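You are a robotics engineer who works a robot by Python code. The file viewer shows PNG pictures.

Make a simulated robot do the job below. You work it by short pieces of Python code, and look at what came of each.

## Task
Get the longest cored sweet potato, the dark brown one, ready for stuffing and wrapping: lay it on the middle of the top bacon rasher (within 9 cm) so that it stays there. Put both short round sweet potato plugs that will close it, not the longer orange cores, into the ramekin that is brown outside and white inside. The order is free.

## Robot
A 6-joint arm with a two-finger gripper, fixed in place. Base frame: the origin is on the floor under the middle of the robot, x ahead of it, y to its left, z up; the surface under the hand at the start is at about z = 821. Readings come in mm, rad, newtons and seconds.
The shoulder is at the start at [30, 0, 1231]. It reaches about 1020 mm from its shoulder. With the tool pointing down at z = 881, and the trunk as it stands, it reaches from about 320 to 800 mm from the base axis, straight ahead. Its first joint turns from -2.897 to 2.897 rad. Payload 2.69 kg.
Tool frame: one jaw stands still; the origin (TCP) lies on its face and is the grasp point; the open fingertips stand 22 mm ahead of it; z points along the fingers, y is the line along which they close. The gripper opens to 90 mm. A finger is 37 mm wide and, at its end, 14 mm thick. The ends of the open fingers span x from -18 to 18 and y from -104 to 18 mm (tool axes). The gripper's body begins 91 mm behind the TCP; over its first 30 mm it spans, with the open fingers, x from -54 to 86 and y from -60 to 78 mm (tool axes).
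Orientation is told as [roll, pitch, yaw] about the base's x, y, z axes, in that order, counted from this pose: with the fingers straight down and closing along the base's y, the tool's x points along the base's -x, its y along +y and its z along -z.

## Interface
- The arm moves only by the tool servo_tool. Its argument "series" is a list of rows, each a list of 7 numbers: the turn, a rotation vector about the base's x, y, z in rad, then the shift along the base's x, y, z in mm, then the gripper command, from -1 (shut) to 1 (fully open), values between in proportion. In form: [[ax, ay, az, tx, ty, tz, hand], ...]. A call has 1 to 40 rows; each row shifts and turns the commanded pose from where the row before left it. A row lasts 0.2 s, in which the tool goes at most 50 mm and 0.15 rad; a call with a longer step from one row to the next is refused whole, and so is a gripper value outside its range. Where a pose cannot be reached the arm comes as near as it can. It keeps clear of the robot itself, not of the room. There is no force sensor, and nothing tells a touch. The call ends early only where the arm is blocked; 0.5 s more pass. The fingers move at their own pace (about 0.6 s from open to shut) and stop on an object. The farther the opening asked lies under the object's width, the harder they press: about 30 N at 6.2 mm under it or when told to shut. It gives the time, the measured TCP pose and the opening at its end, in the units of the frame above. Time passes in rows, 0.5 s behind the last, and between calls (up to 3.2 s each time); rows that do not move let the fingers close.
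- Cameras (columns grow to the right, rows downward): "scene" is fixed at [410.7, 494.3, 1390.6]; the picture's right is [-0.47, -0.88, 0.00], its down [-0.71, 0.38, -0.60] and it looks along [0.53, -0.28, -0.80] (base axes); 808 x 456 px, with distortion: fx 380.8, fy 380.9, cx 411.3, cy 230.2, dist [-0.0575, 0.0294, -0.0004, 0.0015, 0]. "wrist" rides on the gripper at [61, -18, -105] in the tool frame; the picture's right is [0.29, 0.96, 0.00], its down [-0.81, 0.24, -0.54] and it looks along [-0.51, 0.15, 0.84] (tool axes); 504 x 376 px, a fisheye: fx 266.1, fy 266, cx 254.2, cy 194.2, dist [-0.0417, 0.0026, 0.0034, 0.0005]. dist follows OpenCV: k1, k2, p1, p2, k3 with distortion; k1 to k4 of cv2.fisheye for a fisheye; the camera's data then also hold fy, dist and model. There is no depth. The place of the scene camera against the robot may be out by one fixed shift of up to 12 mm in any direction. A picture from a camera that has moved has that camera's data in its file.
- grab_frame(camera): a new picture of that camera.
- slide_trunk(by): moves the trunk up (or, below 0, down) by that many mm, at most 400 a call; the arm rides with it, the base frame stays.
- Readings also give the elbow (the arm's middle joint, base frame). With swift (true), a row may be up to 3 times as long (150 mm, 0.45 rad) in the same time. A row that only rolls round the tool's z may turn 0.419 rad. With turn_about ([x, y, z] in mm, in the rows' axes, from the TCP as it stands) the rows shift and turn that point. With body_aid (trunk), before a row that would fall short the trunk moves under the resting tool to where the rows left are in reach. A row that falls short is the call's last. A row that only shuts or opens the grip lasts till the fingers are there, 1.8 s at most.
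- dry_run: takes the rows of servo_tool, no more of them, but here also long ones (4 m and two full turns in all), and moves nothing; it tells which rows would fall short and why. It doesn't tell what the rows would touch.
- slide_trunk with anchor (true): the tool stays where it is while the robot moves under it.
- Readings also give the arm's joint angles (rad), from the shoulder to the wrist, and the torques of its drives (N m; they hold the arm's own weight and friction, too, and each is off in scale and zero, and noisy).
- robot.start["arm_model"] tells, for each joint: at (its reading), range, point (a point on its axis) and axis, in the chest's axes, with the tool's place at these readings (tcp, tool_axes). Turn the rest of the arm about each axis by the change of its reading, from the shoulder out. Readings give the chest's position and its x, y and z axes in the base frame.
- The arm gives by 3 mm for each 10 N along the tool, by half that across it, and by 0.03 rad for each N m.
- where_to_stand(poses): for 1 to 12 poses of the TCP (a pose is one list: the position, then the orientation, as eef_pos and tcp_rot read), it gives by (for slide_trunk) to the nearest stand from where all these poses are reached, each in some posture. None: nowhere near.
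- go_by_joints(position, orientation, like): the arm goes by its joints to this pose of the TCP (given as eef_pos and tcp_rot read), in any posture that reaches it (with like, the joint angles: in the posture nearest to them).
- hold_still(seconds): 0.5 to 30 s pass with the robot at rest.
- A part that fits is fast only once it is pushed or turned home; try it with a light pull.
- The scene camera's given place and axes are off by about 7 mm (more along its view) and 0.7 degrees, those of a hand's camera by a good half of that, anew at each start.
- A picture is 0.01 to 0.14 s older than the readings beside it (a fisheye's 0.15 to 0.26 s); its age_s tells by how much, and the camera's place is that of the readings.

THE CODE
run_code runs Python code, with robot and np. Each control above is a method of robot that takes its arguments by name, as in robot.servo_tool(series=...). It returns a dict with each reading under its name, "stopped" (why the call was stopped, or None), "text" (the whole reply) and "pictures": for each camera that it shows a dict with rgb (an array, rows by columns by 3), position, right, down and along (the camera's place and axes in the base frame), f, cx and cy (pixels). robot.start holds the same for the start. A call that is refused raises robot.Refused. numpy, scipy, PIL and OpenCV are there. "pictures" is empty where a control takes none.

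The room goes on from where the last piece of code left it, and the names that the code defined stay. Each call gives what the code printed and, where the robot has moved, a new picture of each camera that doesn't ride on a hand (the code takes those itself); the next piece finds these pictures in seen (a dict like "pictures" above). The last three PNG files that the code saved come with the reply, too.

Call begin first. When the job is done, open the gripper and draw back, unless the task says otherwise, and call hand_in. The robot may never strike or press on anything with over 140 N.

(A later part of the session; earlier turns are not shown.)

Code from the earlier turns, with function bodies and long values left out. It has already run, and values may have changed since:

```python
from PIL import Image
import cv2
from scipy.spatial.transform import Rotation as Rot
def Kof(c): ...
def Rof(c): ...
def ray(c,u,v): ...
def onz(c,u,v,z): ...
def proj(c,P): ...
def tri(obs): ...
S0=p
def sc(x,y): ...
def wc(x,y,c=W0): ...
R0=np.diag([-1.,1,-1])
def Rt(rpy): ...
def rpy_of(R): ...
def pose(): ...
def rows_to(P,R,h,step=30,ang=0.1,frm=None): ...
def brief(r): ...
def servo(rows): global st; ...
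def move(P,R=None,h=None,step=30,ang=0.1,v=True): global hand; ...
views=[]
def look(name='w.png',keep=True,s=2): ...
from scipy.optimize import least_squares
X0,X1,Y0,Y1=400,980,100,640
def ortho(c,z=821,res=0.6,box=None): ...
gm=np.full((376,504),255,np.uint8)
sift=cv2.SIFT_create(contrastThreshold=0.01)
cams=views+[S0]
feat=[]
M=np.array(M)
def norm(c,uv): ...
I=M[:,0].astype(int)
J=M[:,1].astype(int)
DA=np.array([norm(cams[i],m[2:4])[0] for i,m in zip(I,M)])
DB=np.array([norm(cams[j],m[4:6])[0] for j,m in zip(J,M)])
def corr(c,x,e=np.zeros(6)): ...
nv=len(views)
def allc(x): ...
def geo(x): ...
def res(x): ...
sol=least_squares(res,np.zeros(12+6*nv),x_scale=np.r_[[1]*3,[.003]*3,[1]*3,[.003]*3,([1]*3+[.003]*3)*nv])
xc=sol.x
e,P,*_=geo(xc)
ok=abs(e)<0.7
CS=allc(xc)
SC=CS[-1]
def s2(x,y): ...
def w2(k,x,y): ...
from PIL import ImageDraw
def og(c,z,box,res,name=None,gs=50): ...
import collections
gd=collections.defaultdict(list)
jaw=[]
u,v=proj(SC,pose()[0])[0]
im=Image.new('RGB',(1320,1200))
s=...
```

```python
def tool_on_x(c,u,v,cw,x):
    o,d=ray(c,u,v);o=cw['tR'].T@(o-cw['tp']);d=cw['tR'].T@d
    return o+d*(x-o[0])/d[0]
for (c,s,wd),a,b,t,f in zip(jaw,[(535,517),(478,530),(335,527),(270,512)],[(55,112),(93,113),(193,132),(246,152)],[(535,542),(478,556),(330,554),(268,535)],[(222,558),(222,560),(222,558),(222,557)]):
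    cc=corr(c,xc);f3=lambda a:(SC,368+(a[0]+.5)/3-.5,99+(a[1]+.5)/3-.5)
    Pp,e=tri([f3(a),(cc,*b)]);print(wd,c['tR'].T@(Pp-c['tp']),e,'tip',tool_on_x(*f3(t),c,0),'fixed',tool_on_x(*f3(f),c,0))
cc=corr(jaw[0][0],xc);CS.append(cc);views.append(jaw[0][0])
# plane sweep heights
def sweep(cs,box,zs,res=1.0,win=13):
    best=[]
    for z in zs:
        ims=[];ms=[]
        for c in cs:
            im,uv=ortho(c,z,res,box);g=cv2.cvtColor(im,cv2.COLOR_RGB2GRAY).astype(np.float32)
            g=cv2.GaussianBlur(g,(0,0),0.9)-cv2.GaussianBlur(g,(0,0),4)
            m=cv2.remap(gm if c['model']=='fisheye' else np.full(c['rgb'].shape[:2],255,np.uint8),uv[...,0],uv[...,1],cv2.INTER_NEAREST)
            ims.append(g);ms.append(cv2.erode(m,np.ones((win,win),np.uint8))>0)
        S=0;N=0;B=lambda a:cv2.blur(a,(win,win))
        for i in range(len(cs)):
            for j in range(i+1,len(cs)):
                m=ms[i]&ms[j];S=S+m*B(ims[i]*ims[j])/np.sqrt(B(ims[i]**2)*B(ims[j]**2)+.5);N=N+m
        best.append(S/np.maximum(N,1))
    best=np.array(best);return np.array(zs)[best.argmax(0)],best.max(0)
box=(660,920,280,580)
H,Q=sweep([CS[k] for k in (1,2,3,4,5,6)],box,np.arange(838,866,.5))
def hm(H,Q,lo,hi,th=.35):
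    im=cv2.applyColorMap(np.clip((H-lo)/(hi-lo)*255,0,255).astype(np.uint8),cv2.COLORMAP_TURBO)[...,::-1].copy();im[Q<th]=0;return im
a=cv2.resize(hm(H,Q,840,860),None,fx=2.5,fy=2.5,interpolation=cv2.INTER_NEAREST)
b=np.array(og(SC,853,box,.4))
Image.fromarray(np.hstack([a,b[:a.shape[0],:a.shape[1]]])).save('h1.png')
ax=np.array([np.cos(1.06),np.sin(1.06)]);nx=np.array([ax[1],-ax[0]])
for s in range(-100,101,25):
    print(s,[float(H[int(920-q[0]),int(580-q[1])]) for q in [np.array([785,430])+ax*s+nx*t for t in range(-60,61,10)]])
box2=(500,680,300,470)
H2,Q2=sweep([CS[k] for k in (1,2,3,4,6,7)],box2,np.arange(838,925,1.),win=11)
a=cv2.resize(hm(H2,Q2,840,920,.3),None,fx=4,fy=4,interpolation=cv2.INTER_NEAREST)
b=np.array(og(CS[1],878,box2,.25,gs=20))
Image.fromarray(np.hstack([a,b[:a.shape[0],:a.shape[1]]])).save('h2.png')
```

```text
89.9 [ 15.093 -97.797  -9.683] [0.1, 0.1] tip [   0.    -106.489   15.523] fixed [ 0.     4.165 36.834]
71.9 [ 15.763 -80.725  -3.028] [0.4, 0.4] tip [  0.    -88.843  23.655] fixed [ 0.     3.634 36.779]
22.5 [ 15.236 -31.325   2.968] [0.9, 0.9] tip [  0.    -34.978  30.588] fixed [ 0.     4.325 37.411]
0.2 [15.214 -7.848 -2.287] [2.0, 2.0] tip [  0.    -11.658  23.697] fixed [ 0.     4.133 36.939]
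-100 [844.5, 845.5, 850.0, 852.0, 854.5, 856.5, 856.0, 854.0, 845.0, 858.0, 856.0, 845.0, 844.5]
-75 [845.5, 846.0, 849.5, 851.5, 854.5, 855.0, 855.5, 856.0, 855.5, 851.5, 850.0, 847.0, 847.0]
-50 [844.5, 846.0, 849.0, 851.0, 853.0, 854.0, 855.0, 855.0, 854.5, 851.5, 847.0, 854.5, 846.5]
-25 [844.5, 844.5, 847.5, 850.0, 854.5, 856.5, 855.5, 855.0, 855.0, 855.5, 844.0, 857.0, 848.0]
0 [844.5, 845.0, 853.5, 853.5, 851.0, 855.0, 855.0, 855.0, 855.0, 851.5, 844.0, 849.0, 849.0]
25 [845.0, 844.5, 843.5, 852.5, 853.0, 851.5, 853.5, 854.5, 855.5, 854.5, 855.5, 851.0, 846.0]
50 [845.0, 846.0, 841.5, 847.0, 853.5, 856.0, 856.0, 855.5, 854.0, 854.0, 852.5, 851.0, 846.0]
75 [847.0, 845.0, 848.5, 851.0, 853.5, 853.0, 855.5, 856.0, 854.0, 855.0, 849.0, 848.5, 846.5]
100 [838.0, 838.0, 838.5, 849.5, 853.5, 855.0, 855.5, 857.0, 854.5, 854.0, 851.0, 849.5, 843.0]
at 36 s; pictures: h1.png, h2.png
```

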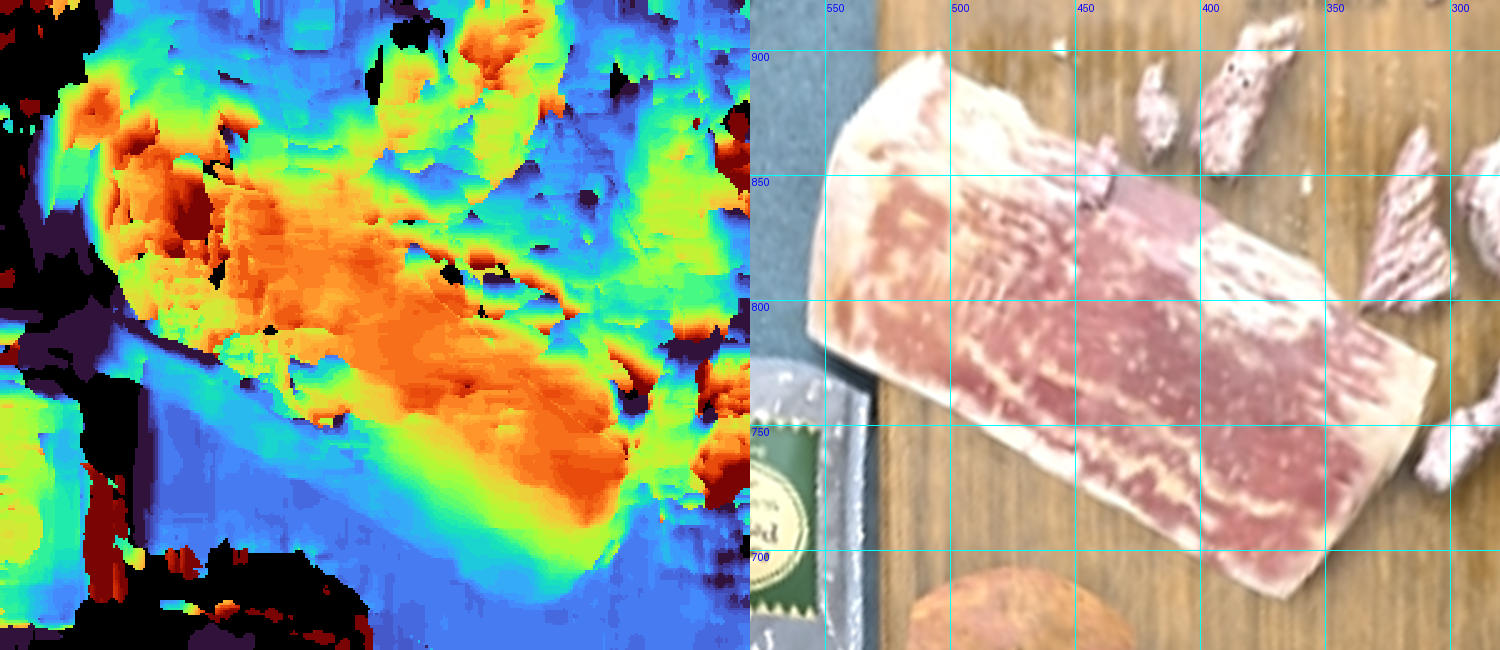

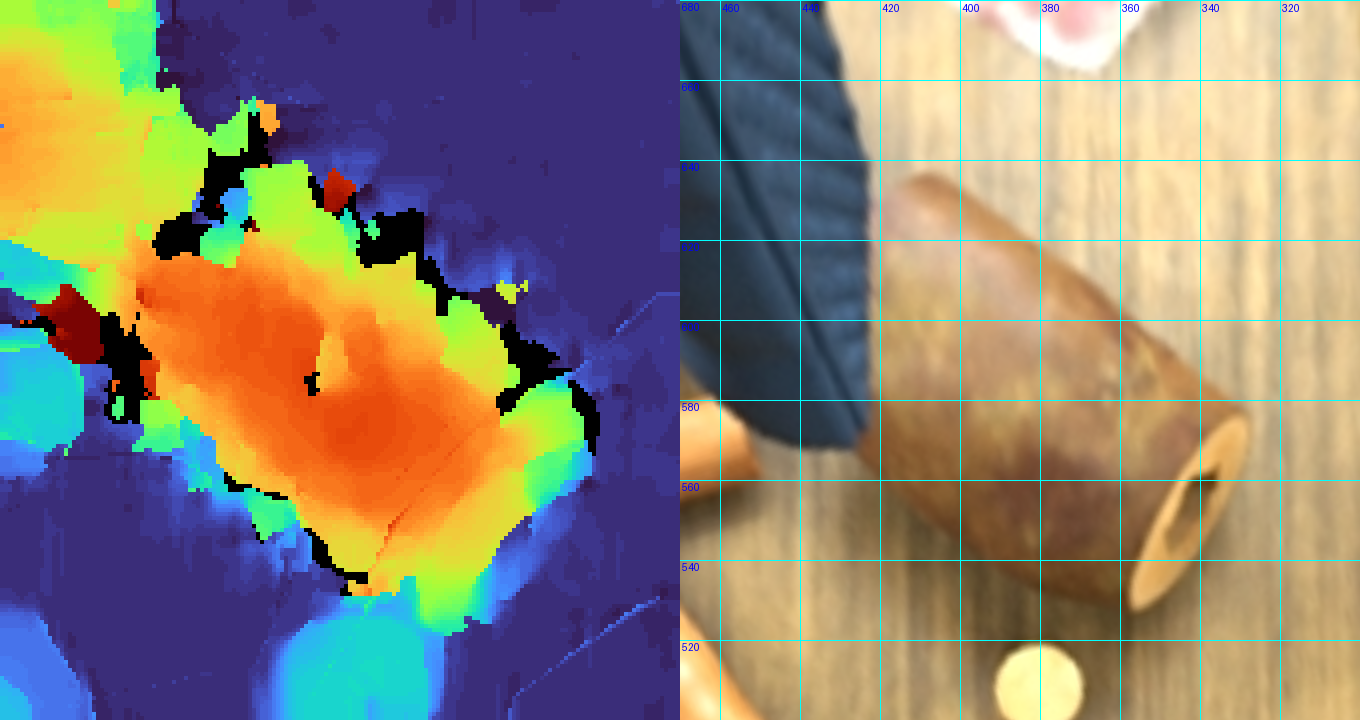

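```python
def tool_on(c,u,v,k,val):
    o,d=ray(c,u,v);o=c['tR'].T@(o-c['tp']);d=c['tR'].T@d
    return o+d*(val-o[k])/d[k]
for q in[(535,278),(528,280),(550,450),(492,570),(495,380),(510,330)]:
    print(q,tool_on(*w2(4,*q),1,0))
c=corr(jaw[2][0],xc)
im=Image.fromarray(c['rgb']).crop((110,90,350,300)).resize((1200,1050),Image.LANCZOS)
d=ImageDraw.Draw(im)
def tl(c,pts): return proj(c,c['tp']+np.array(pts,float)@c['tR'].T)
def dr(pts,col):
    uv=(tl(c,pts)+.5-[110,90])*5;d.line([tuple(q) for q in uv],fill=col,width=1)
for z in(-20,0,10,22): dr([(18,0,z),(-18,0,z)],(255,0,0))
dr([(18,0,-20),(18,0,22)],(255,255,0));dr([(-18,0,-20),(-18,0,22)],(255,255,0))
for z in(-20,0,10,22): dr([(18,-22.5,z),(-18,-22.5,z)],(0,255,0))
im.save('j1.png')
s=jaw[2][1]
im=Image.fromarray(s['rgb']).crop((410,190,540,300)).resize((1040,880),Image.LANCZOS);d=ImageDraw.Draw(im)
def dr2(pts,col):
    uv=(proj(SC,c['tp']+np.array(pts,float)@c['tR'].T)+.5-[410,190])*8;d.line([tuple(q) for q in uv],fill=col,width=1)
for z in(-20,0,10,22): dr2([(18,0,z),(-18,0,z)],(255,0,0));dr2([(18,-22.5,z),(-18,-22.5,z)],(0,255,0));dr2([(18,14,z),(18,-40,z)],(255,255,0))
im.save('j2.png')
```

```text
(535, 278) [20.682  0.     3.556]
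(528, 280) [16.738  0.    12.213]
(550, 450) [ 18.494   0.    -53.071]
(492, 570) [ -8.696   0.    -52.394]
(495, 380) [-10.592   0.      9.397]
(510, 330) [ 2.373  0.    13.073]
at 36 s; pictures: j1.png, j2.png
```

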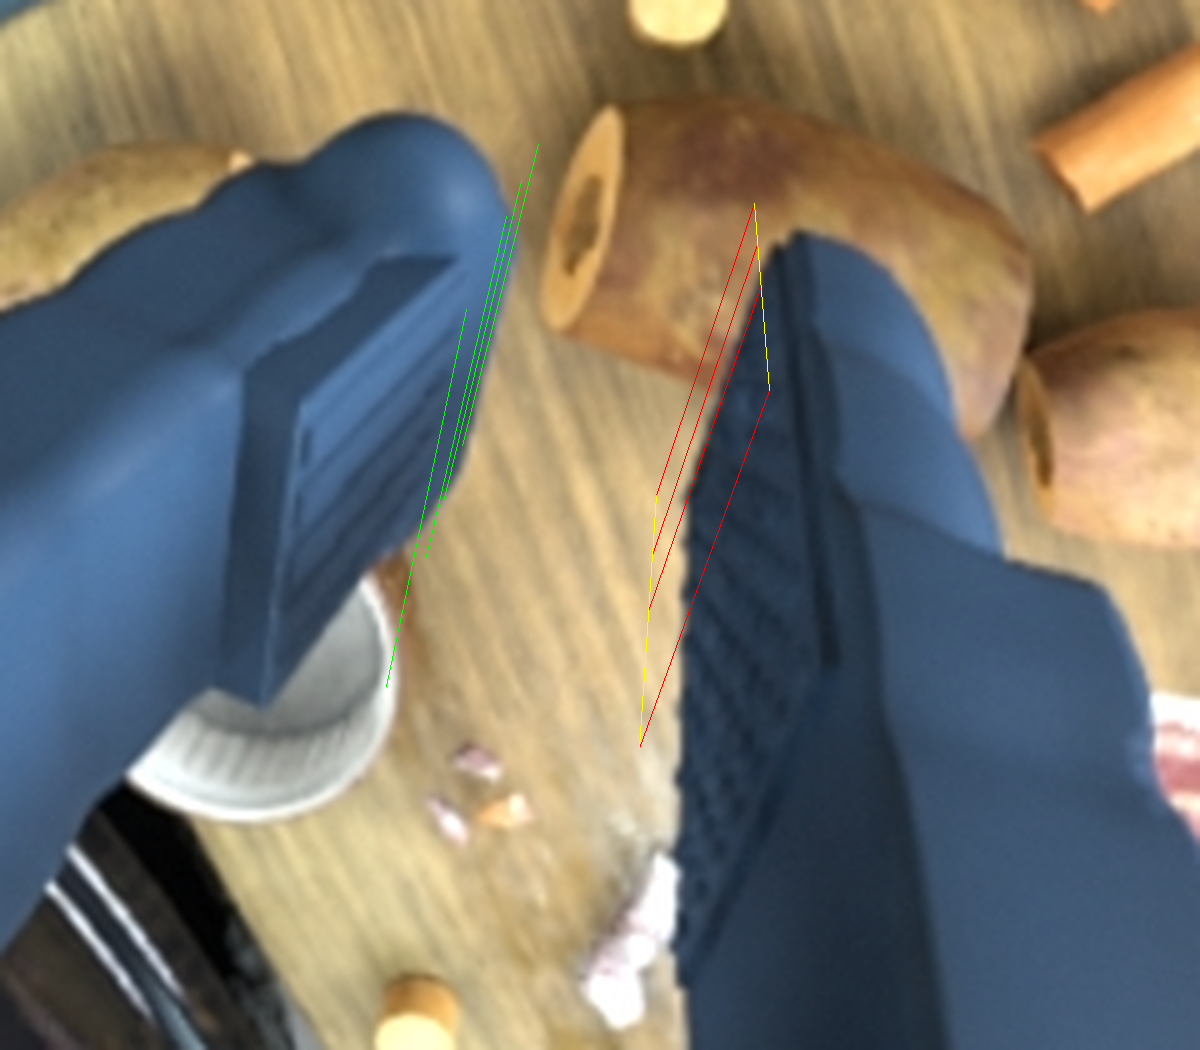

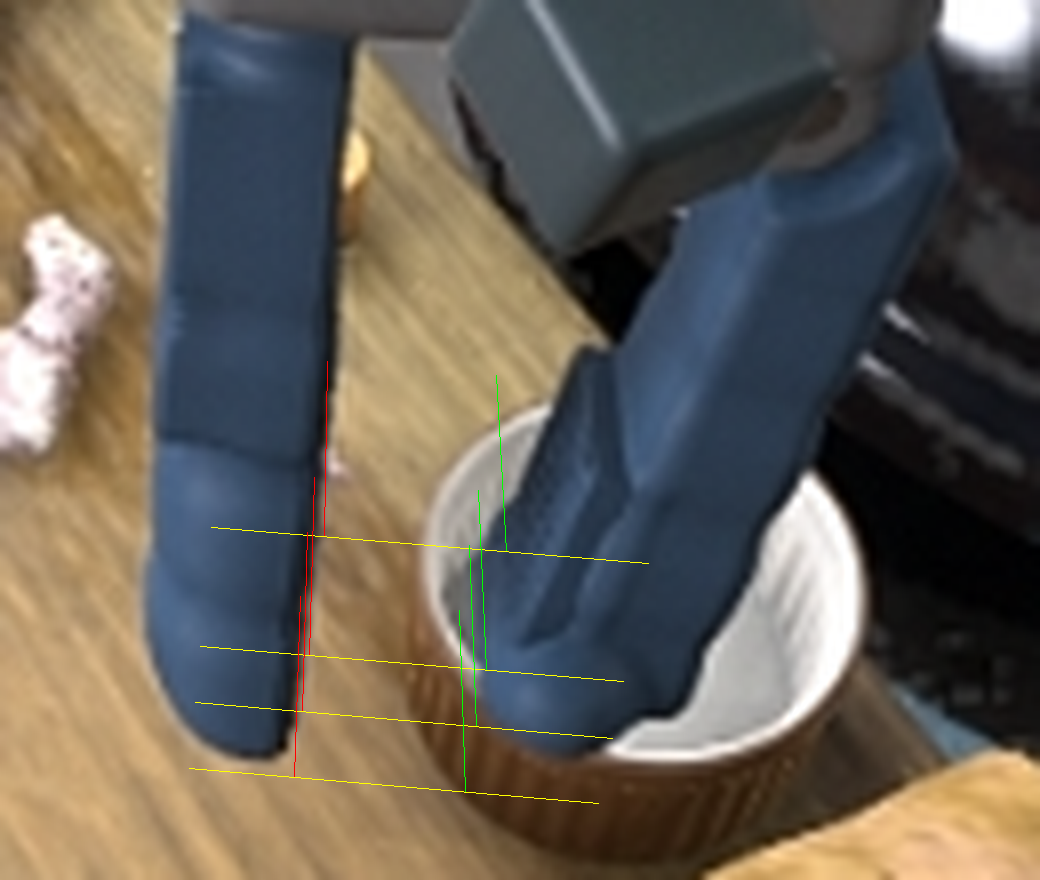

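```python
print('handle',tri([(SC,735,216),w2(0,52,57)]))
print('rod base',tri([(SC,690,209),w2(0,78,122)]))
print('knob',tri([(SC,518,136),w2(0,199,439)]))
print('vent',tri([(SC,544,102),w2(0,126,462)]))
def RG(yaw,pitch,roll):
    # yaw about z; pitch: lean fingers outward along yaw direction; roll: lean to +y tool
    return Rot.from_euler('xyz',np.radians([roll,-pitch,yaw])).as_matrix()@R0
print(RG(0,30,9))
def ws(L): 
    r=robot.where_to_stand(poses=[[*map(float,p_),*map(float,rpy_of(R_))] for p_,R_ in L]);print(r['text'])
for yaw,pit in[(10,30),(0,30),(10,33),(0,35),(-10,35),(20,28)]:
    Rr=RG(yaw,pit,9);T=np.array([783,422,884])+Rr@np.array([0,34.5,6])
    print(yaw,pit,T);ws([(T,Rr),(T+[0,0,50],Rr)])
ws([([770,216,862],RG(-75,0,9))])
# potato silhouettes in axis coordinates
for k in (1,3,6): og(CS[k],875,(510,660,300,460),0.2,f'o{k}.png',20)
```

```text
handle (array([469.98 , -72.832, 989.788]), [1.6, 1.6])
rod base (array([519.391, -58.227, 964.646]), [4.3, 4.3])
knob (array([765.327,  79.231, 976.812]), [0.7, 0.7])
vent (array([ 781.503,   20.809, 1015.345]), [0.4, 0.4])
[[-0.866 -0.078  0.494]
 [-0.     0.988  0.156]
 [-0.5    0.135 -0.855]]
10 30 [777.18  456.528 883.542]
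by: None
0 30 [783.265 457.014 883.542]
by: None
10 33 [777.204 456.532 883.556]
by: -100.0
0 35 [783.304 457.014 883.567]
by: None
-10 35 [789.379 456.429 883.567]
by: None
20 28 [771.258 454.987 883.533]
by: None
by: -100.0
at 40 s; pictures: scene, o1.png, o3.png, o6.png
```

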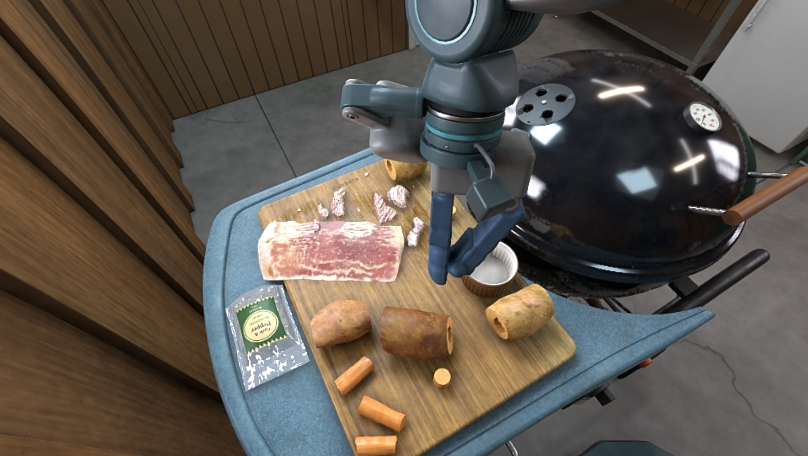

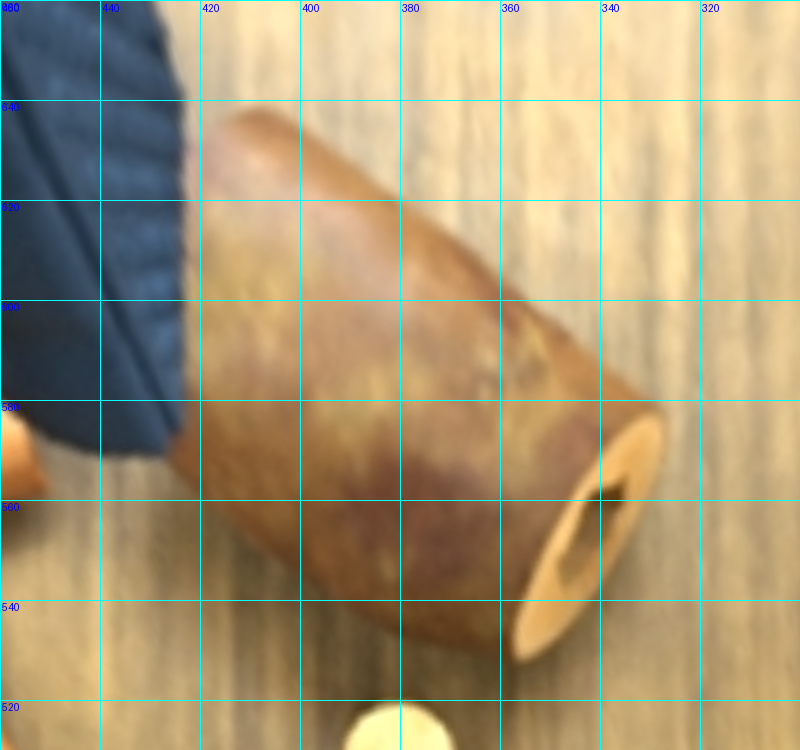

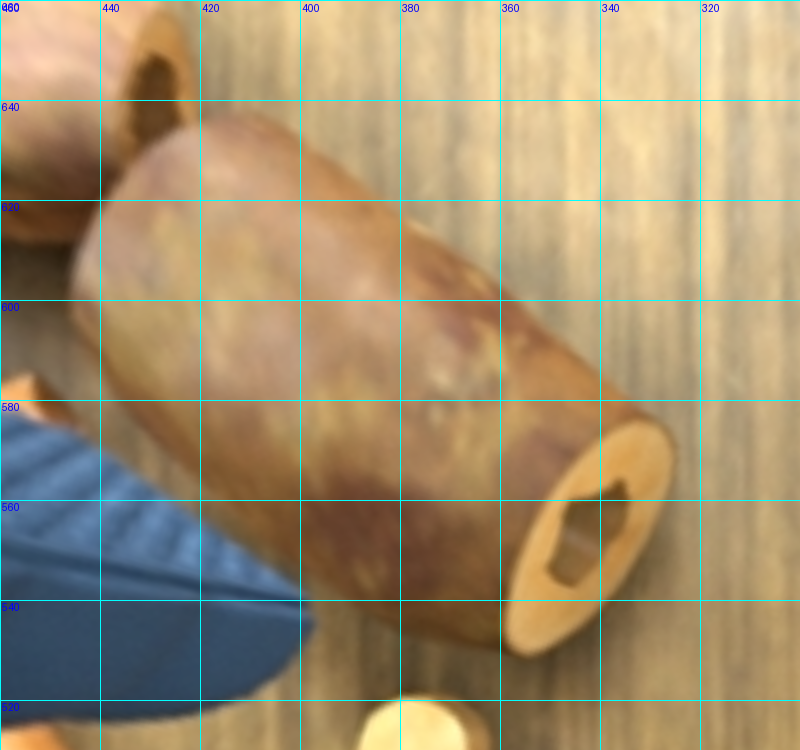

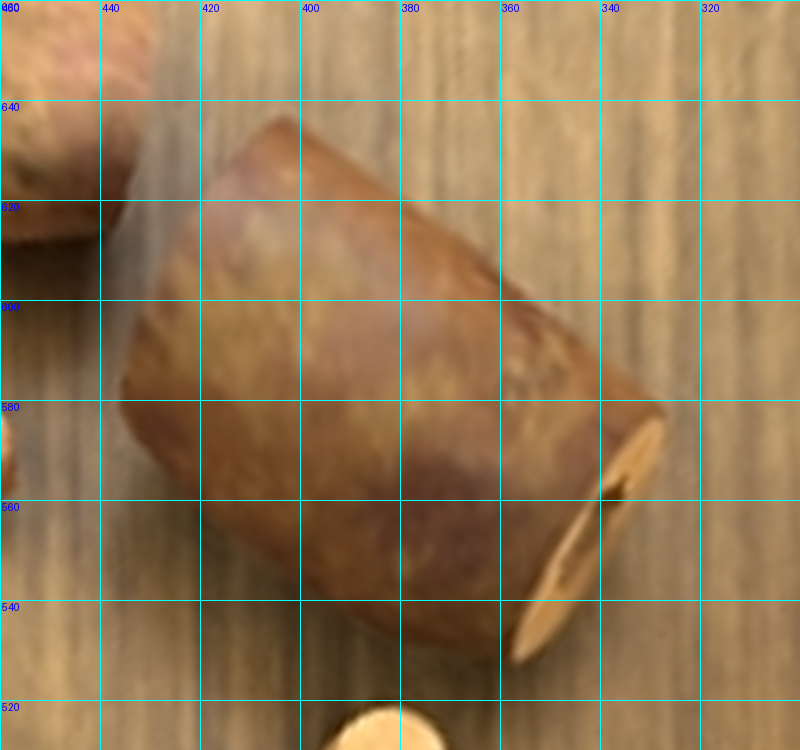

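```python
move([560,370,1060],Rt([0,0,0]),h=1)
st=robot.slide_trunk(by=-110,anchor=True);brief(st);print(st['chest position'],st['elbow'])
Cp=np.array([578.5,383,872]);Rg=RG(50,36,9);Tg=Cp+Rg@np.array([0,40,5]);print(Tg)
Rp=RG(10,36,9);Tp=np.array([781,422,884])+Rp@np.array([0,35,5])
rows=rows_to(Tg+[0,0,90],Rg,1,1000,3)+rows_to(Tg,Rg,1,1000,3,(Tg+[0,0,90],Rg))+rows_to(Tg+[0,0,100],Rg,1,1000,3,(Tg,Rg))+rows_to(Tp+[0,0,80],Rp,1,1000,3,(Tg+[0,0,100],Rg))+rows_to(Tp,Rp,1,1000,3,(Tp+[0,0,80],Rp))
print(robot.dry_run(series=rows)['text'])
move(Tg+[0,0,150],Rg)
move(Tg+[0,0,80],Rg,step=20)
c=look('w1.png')
```

```text
t 45.7 pos [560.2, 370.6, 1057.6] rot [-0.004, 0.005, 0.006] w 90.2 q [-0.609, 0.792, 0.0, 1.405, 0.0, 0.946, 0.602] stop None
t 48.2 pos [560.6, 370.2, 1058.6] rot [-0.004, 0.004, 0.003] w 90.2 q [-0.609, 0.675, 0.0, 1.306, 0.0, 1.164, 0.604] stop None
[3.4, 3.2, 1120.8] [264.8, 161.4, 1412.9]
[547.138 408.304 873.067]
every row is in reach
t 51.3 pos [549.0, 409.6, 1021.5] rot [0.161, -0.631, 0.87] w 90.2 q [-0.546, 0.532, 0.0, 1.824, 1.018, 0.408, -1.257] stop None
t 52.7 pos [545.0, 406.4, 955.1] rot [0.152, -0.631, 0.874] w 90.2 q [-0.548, 0.637, 0.0, 1.864, 1.356, 0.346, -1.623] stop None
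at 53 s; pictures: scene, w1.png
```

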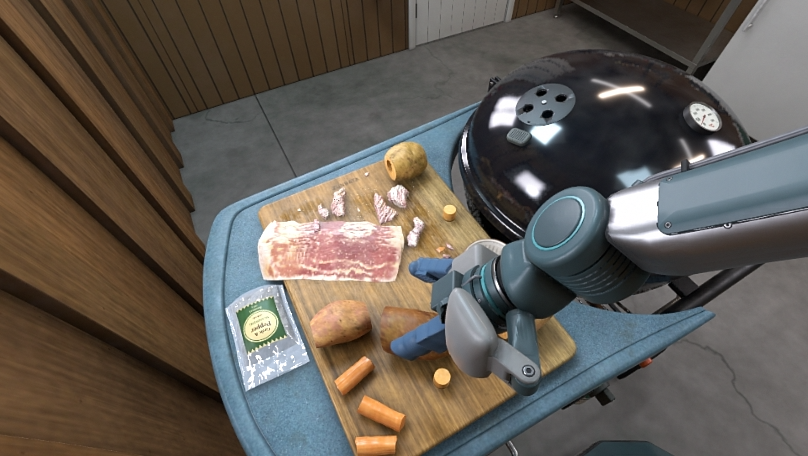

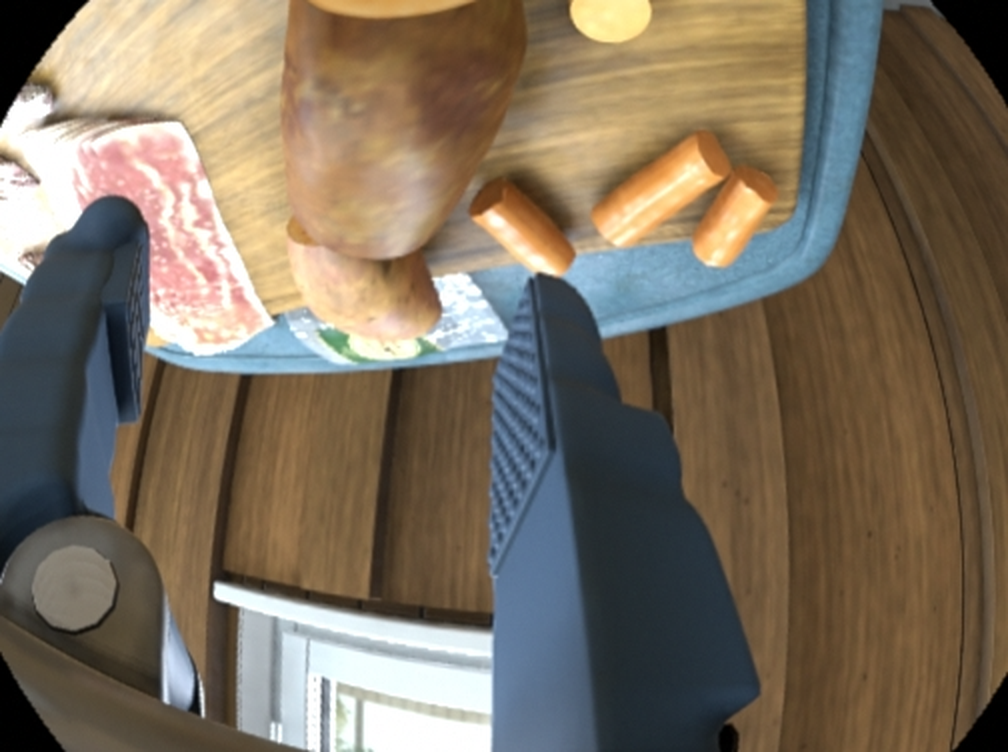

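```python
move(Tg+[0,0,40],Rg,step=10)
move(Tg+[0,0,35],Rg,step=10)
c=look(None);cc=corr(c,xc)
def overlay(cc,lines,name='w1.png',s=2):
    im=Image.fromarray(cc['rgb']).resize((cc['rgb'].shape[1]*s,cc['rgb'].shape[0]*s),Image.LANCZOS);d=ImageDraw.Draw(im)
    for L,col in lines:
        d.line([tuple(q) for q in (proj(cc,L)+.5)*s],fill=col,width=1)
    im.save(name)
a=np.array([np.cos(np.radians(50)),np.sin(np.radians(50)),0]);n=np.array([-a[1],a[0],0]);ez=np.array([0,0,1.])
th=np.linspace(0,2*np.pi,50)[:,None]
def circ(C,r,u=np.array([1.,0,0]),v=np.array([0,1.,0]),r2=None): return np.array(C)+r*np.cos(th)*u+(r2 or r)*np.sin(th)*v
overlay(cc,[(circ([577,383.7,874],35,n,ez,31),(0,255,0)),(circ([509.5,380.2,864.3],11.5),(255,0,0)),(circ([553,342,875],10,n,ez),(255,0,0))])
```

```text
t 57.9 pos [547.3, 408.9, 912.5] rot [0.163, -0.624, 0.87] w 90.2 q [-0.548, 0.723, 0.0, 1.85, 1.541, 0.344, -1.813] stop None
t 58.6 pos [547.1, 407.4, 908.5] rot [0.153, -0.625, 0.876] w 90.2 q [-0.55, 0.726, 0.0, 1.855, 1.573, 0.337, -1.852] stop None
at 59 s; pictures: scene, w1.png
```

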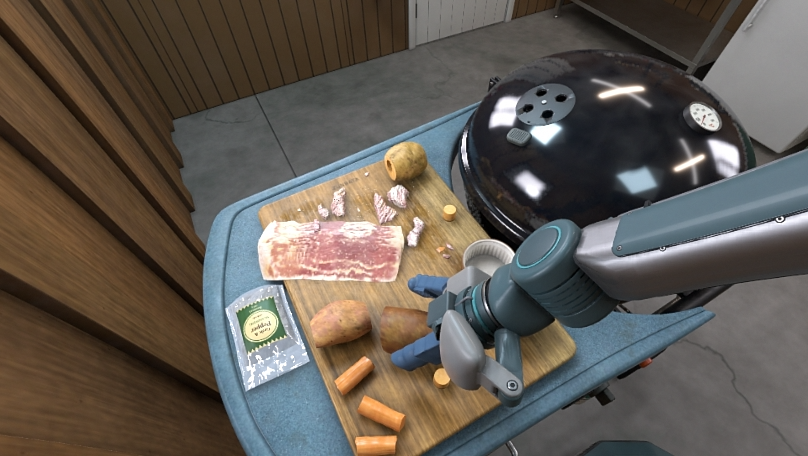

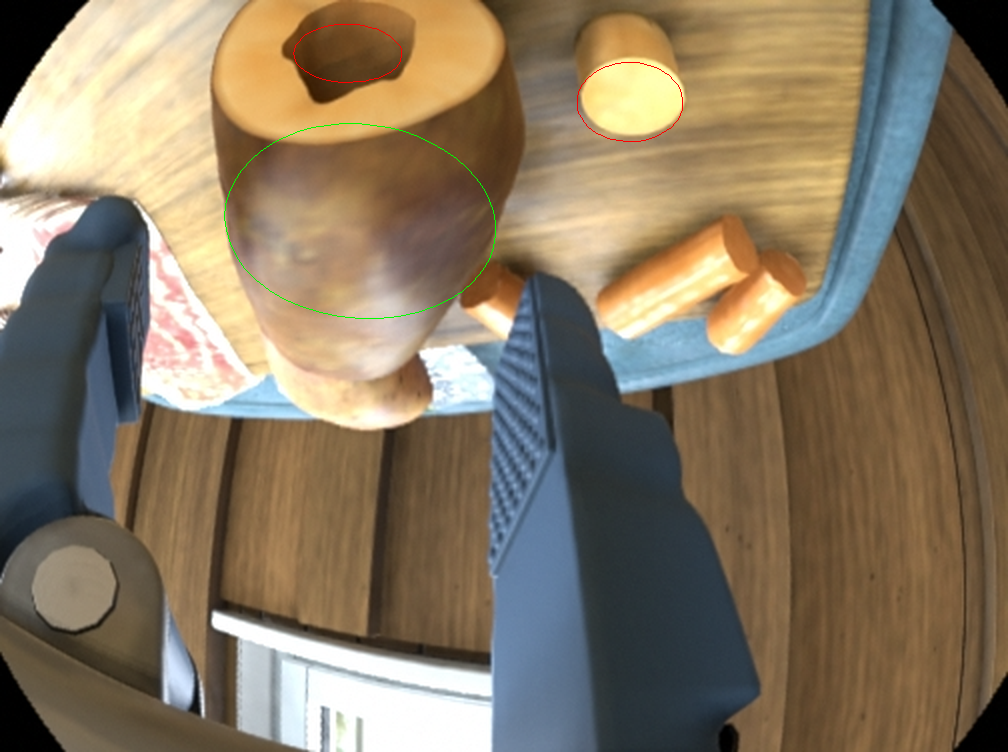

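```python
move(Tg+[0,0,12],Rg,step=6)
move(Tg+[0,0,0.5],Rg,step=4)
print(st['joint torques'])
c=look(None);cc=corr(c,xc)
overlay(cc,[(circ([577,383.7,873],35,n,ez,31),(0,255,0)),(circ([509.5,380.2,863],11.5),(255,0,0))])
def scene(name='s.png',box=(240,170,580,440),s=4):
    sc_=robot.grab_frame(camera='scene')['pictures']['scene']
    Image.fromarray(sc_['rgb']).crop(box).resize(((box[2]-box[0])*s,(box[3]-box[1])*s),Image.LANCZOS).save(name)
    return corr(sc_,xc)
_=scene()
```

```text
t 63.5 pos [546.8, 410.4, 884.7] rot [0.158, -0.631, 0.872] w 90.2 q [-0.55, 0.777, 0.0, 1.85, 1.714, 0.344, -1.998] stop None
t 64.6 pos [548.1, 406.1, 873.4] rot [0.155, -0.632, 0.873] w 90.2 q [-0.545, 0.798, 0.0, 1.852, 1.77, 0.349, -2.063] stop None
[1.82, -26.95, 0.81, -4.77, 0.26, 0.25, 0.03]
at 66 s; pictures: scene, w1.png, s.png
```

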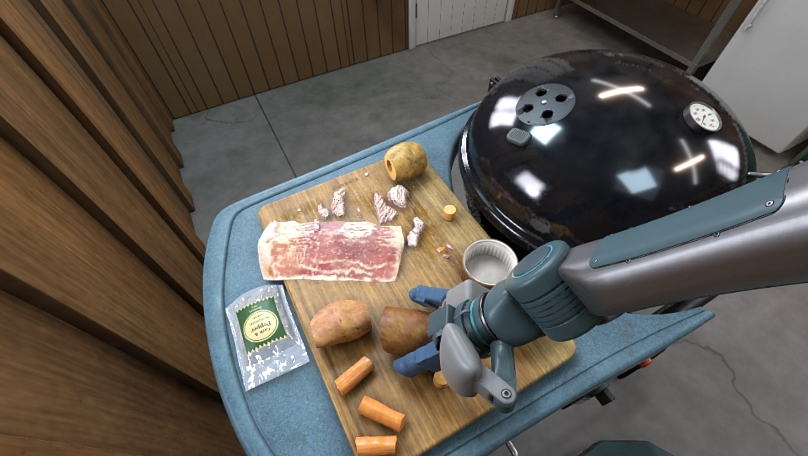

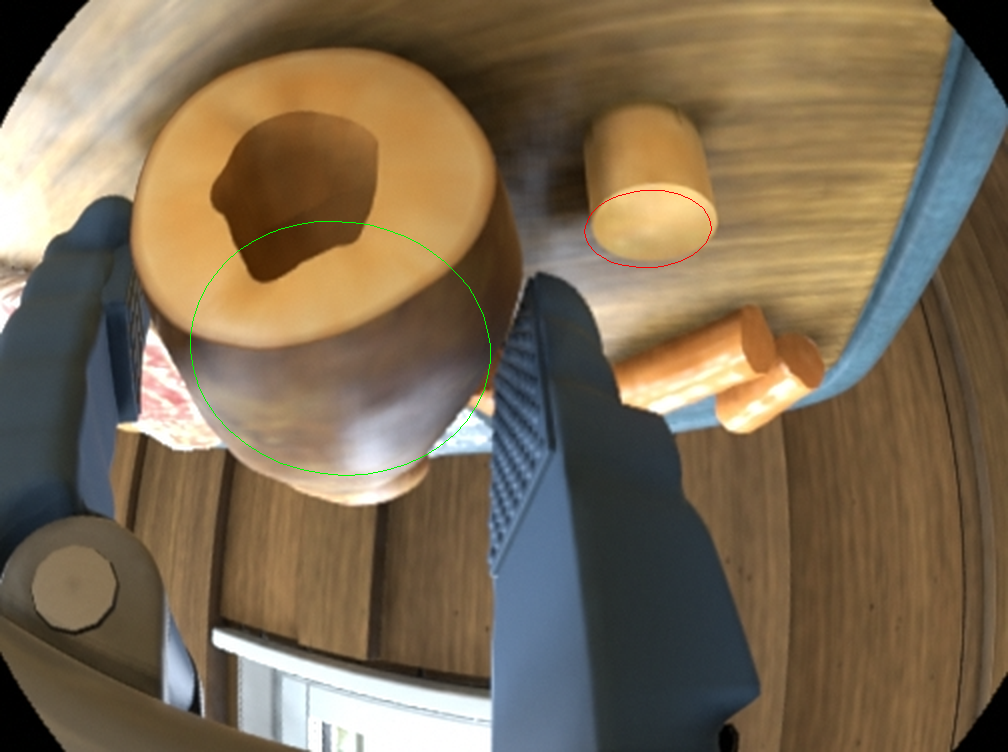

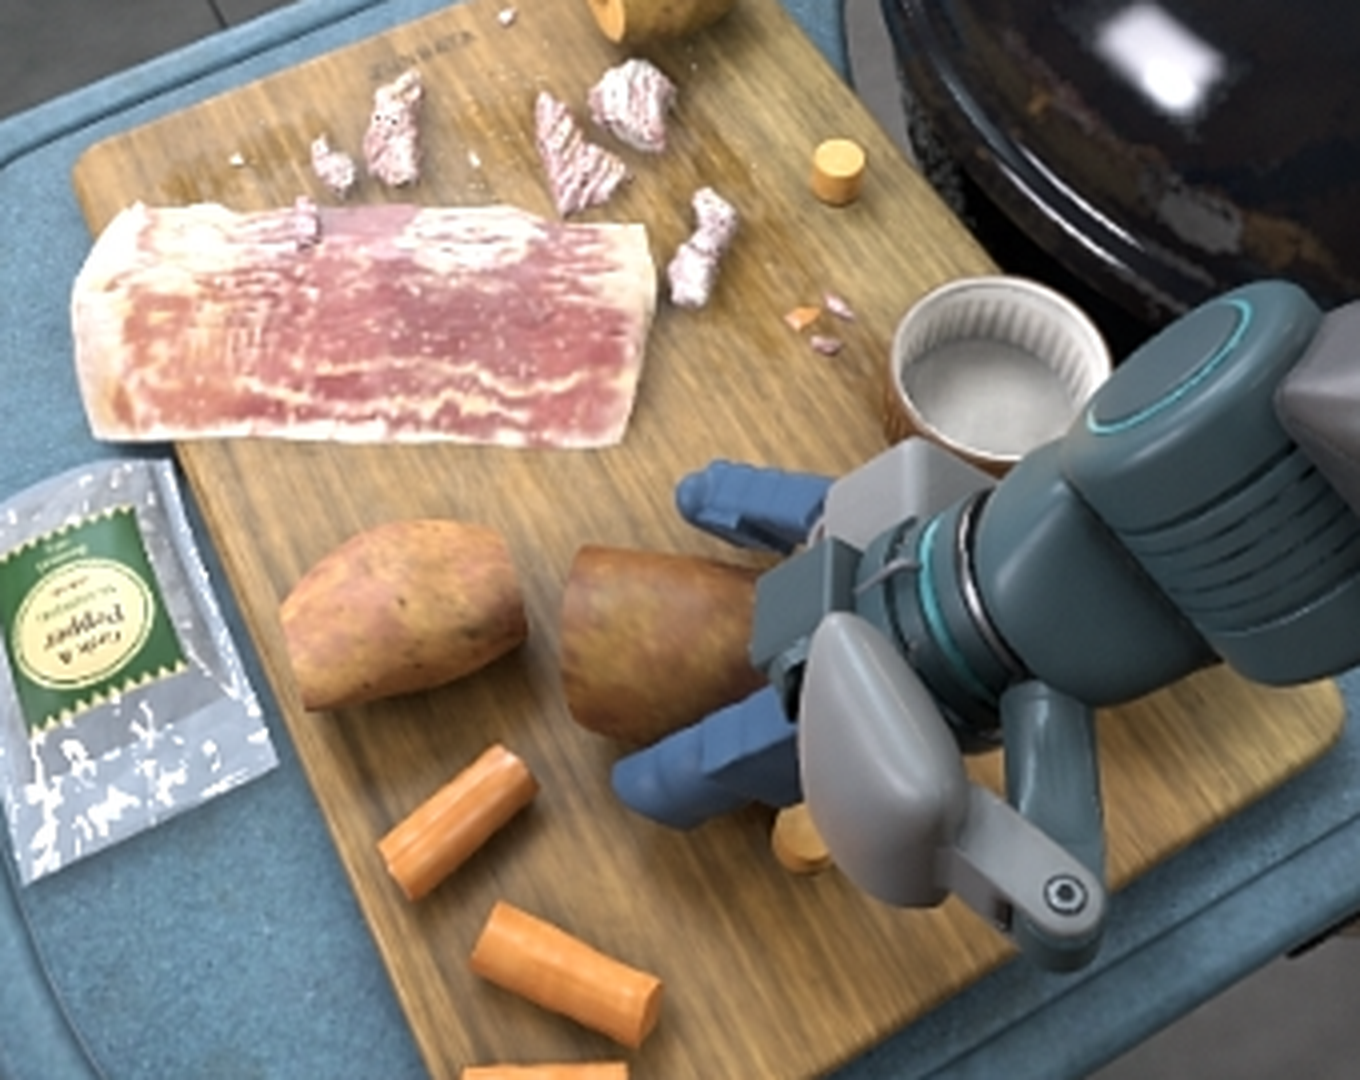

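```python
d=-n*0.7
rows=[[0,0,0,float(d[0]),float(d[1]),0,h] for h in (0.85,0.75,0.68)]+[[0,0,0,0,0,0,h] for h in (0.62,0.56,0.5,0.42,0.3,0.0,-1)]
r=servo(rows);hand=-1;brief(r)
Pg,Rgm=pose()
cg=look('w1.png',keep=False)
move(Pg+[-1,-1.5,25],Rg,step=5)
cl=look('w2.png',keep=False)
```

```text
t 72.2 pos [548.8, 405.8, 874.1] rot [0.159, -0.628, 0.873] w 73.5 q [-0.543, 0.799, 0.0, 1.845, 1.751, 0.349, -2.044] stop None
t 74.7 pos [547.8, 404.7, 898.4] rot [0.161, -0.628, 0.873] w 73.5 q [-0.543, 0.744, 0.0, 1.861, 1.642, 0.346, -1.929] stop None
at 75 s; pictures: scene, w1.png, w2.png
```

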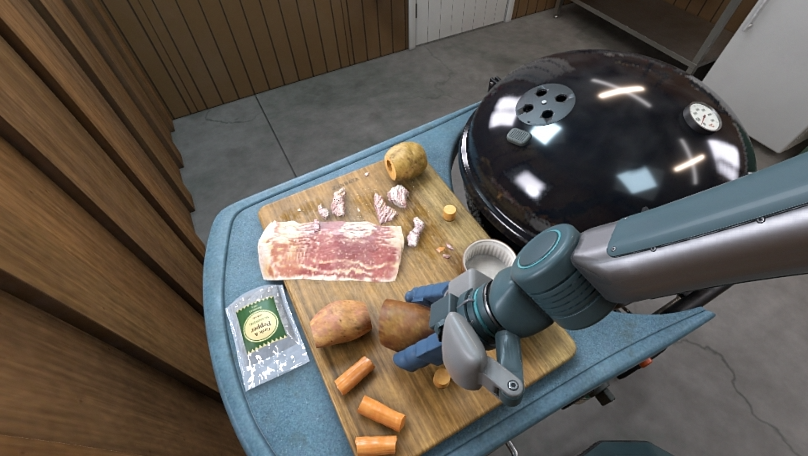

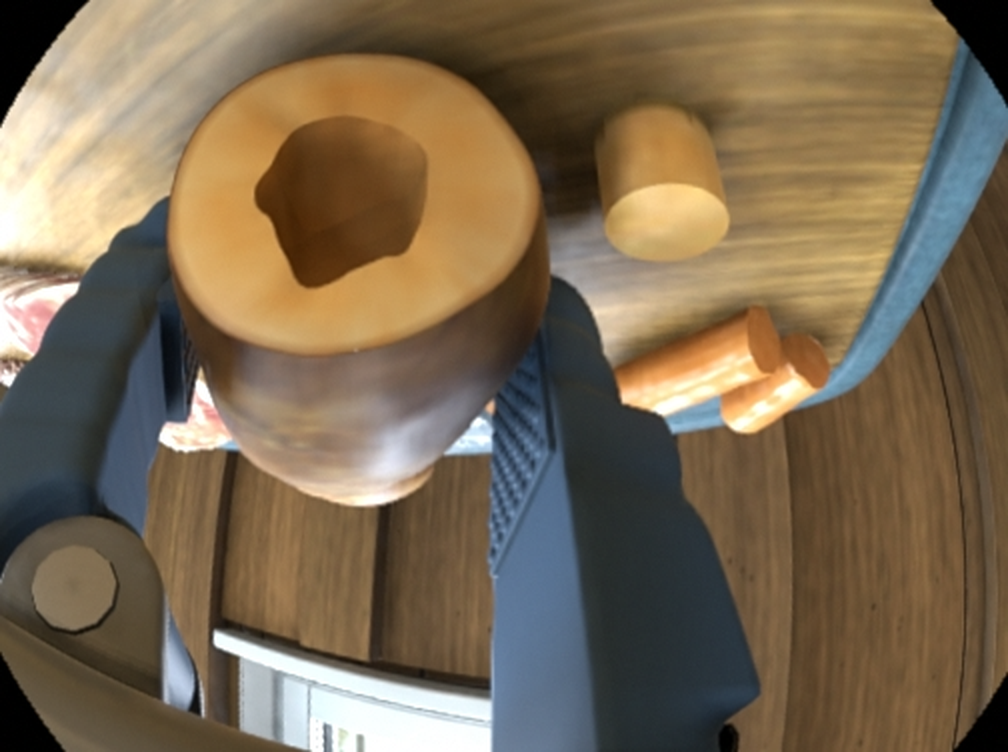

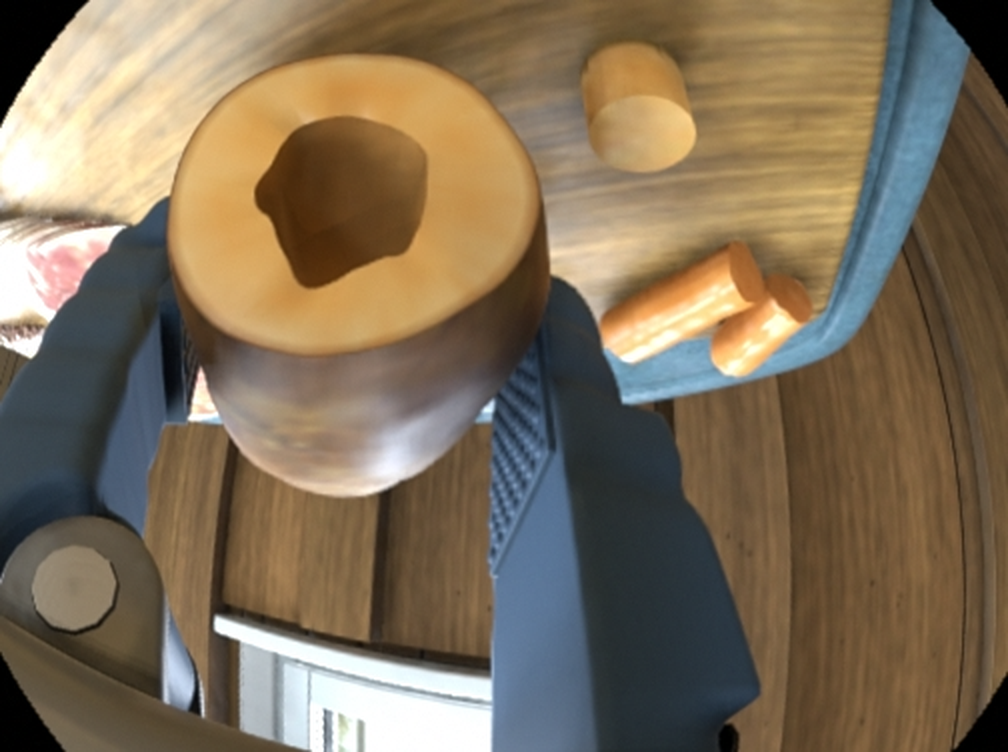

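```python
move(Pg+[-1,-1.5,100],Rg,step=15)
for yaw in (10,5,0,-5):
    Rp=RG(yaw,36,9);Tp=np.array([783,422,885])+Rp@np.array([0,35,5]);Tp[2]=885
    rows=rows_to(Tp+[0,0,60],Rp,-1,1000,3)+rows_to(Tp,Rp,-1,1000,3,(Tp+[0,0,60],Rp))
    print(yaw,Tp,robot.dry_run(series=rows)['text'])
```

```text
t 80.1 pos [548.6, 404.1, 974.6] rot [0.153, -0.628, 0.874] w 73.5 q [-0.543, 0.604, 0.0, 1.857, 1.248, 0.36, -1.511] stop None
10 [776.551 456.759 885.   ] every row is in reach
5 [779.605 457.189 885.   ] every row is in reach
0 [782.684 457.351 885.   ] every row is in reach
-5 [785.767 457.244 885.   ] every row is in reach
at 81 s; pictures: scene
```

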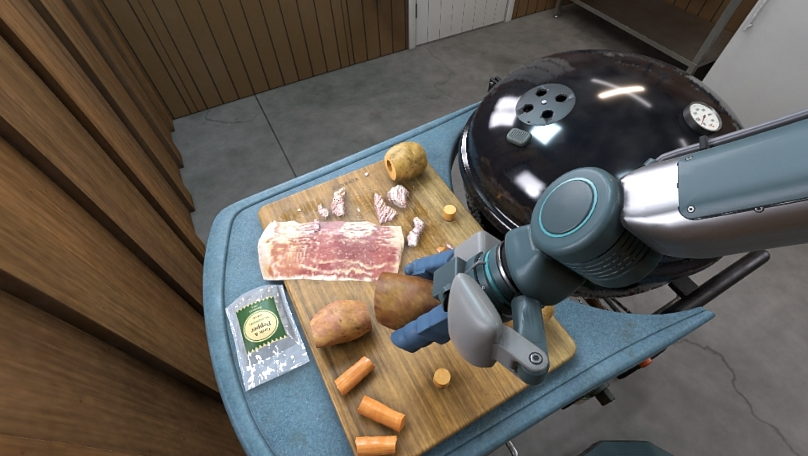

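```python
Rp=RG(5,36,9);Tp=np.array([785,425,885])+Rp@np.array([0,35.5,5]);Tp[2]=885
move(Tp+[-20,-8,85],Rp,step=15,ang=0.05)
move(Tp+[0,0,50],Rp,step=8)
print(st['text'])
c=look('w1.png',keep=False);_=scene()
```

```text
t 88.0 pos [760.5, 451.5, 969.4] rot [0.152, -0.636, 0.085] w 73.5 q [-0.597, 1.012, 0.0, 1.045, -0.351, 0.469, 0.724] stop None
t 89.8 pos [780.9, 461.2, 934.2] rot [0.155, -0.623, 0.091] w 73.5 q [-0.588, 1.127, 0.0, 0.899, -0.291, 0.501, 0.658] stop None
time: 89.8
eef_pos: [780.9, 461.2, 934.2]
tcp_rot: [0.155, -0.623, 0.091]
width: 73.5
joint angles: [-0.588, 1.127, 0.0, 0.899, -0.291, 0.501, 0.658]
joint torques: [1.15, -37.0, 0.27, -8.53, -0.43, -1.49, 0.03]
elbow: [349.6, 214.5, 1260.5]
joints allow a turn about the tool's z of: [2.269, -3.665]
trunk travel left (down, up): [-190.0, 350.0]
chest position: [4.2, 1.9, 1120.4]
chest axes: [[1.0, 0.0, -0.0041], [0.0, 1.0, -0.0024], [0.0041, 0.0024, 1.0]]
at 91 s; pictures: scene, w1.png, s.png
```

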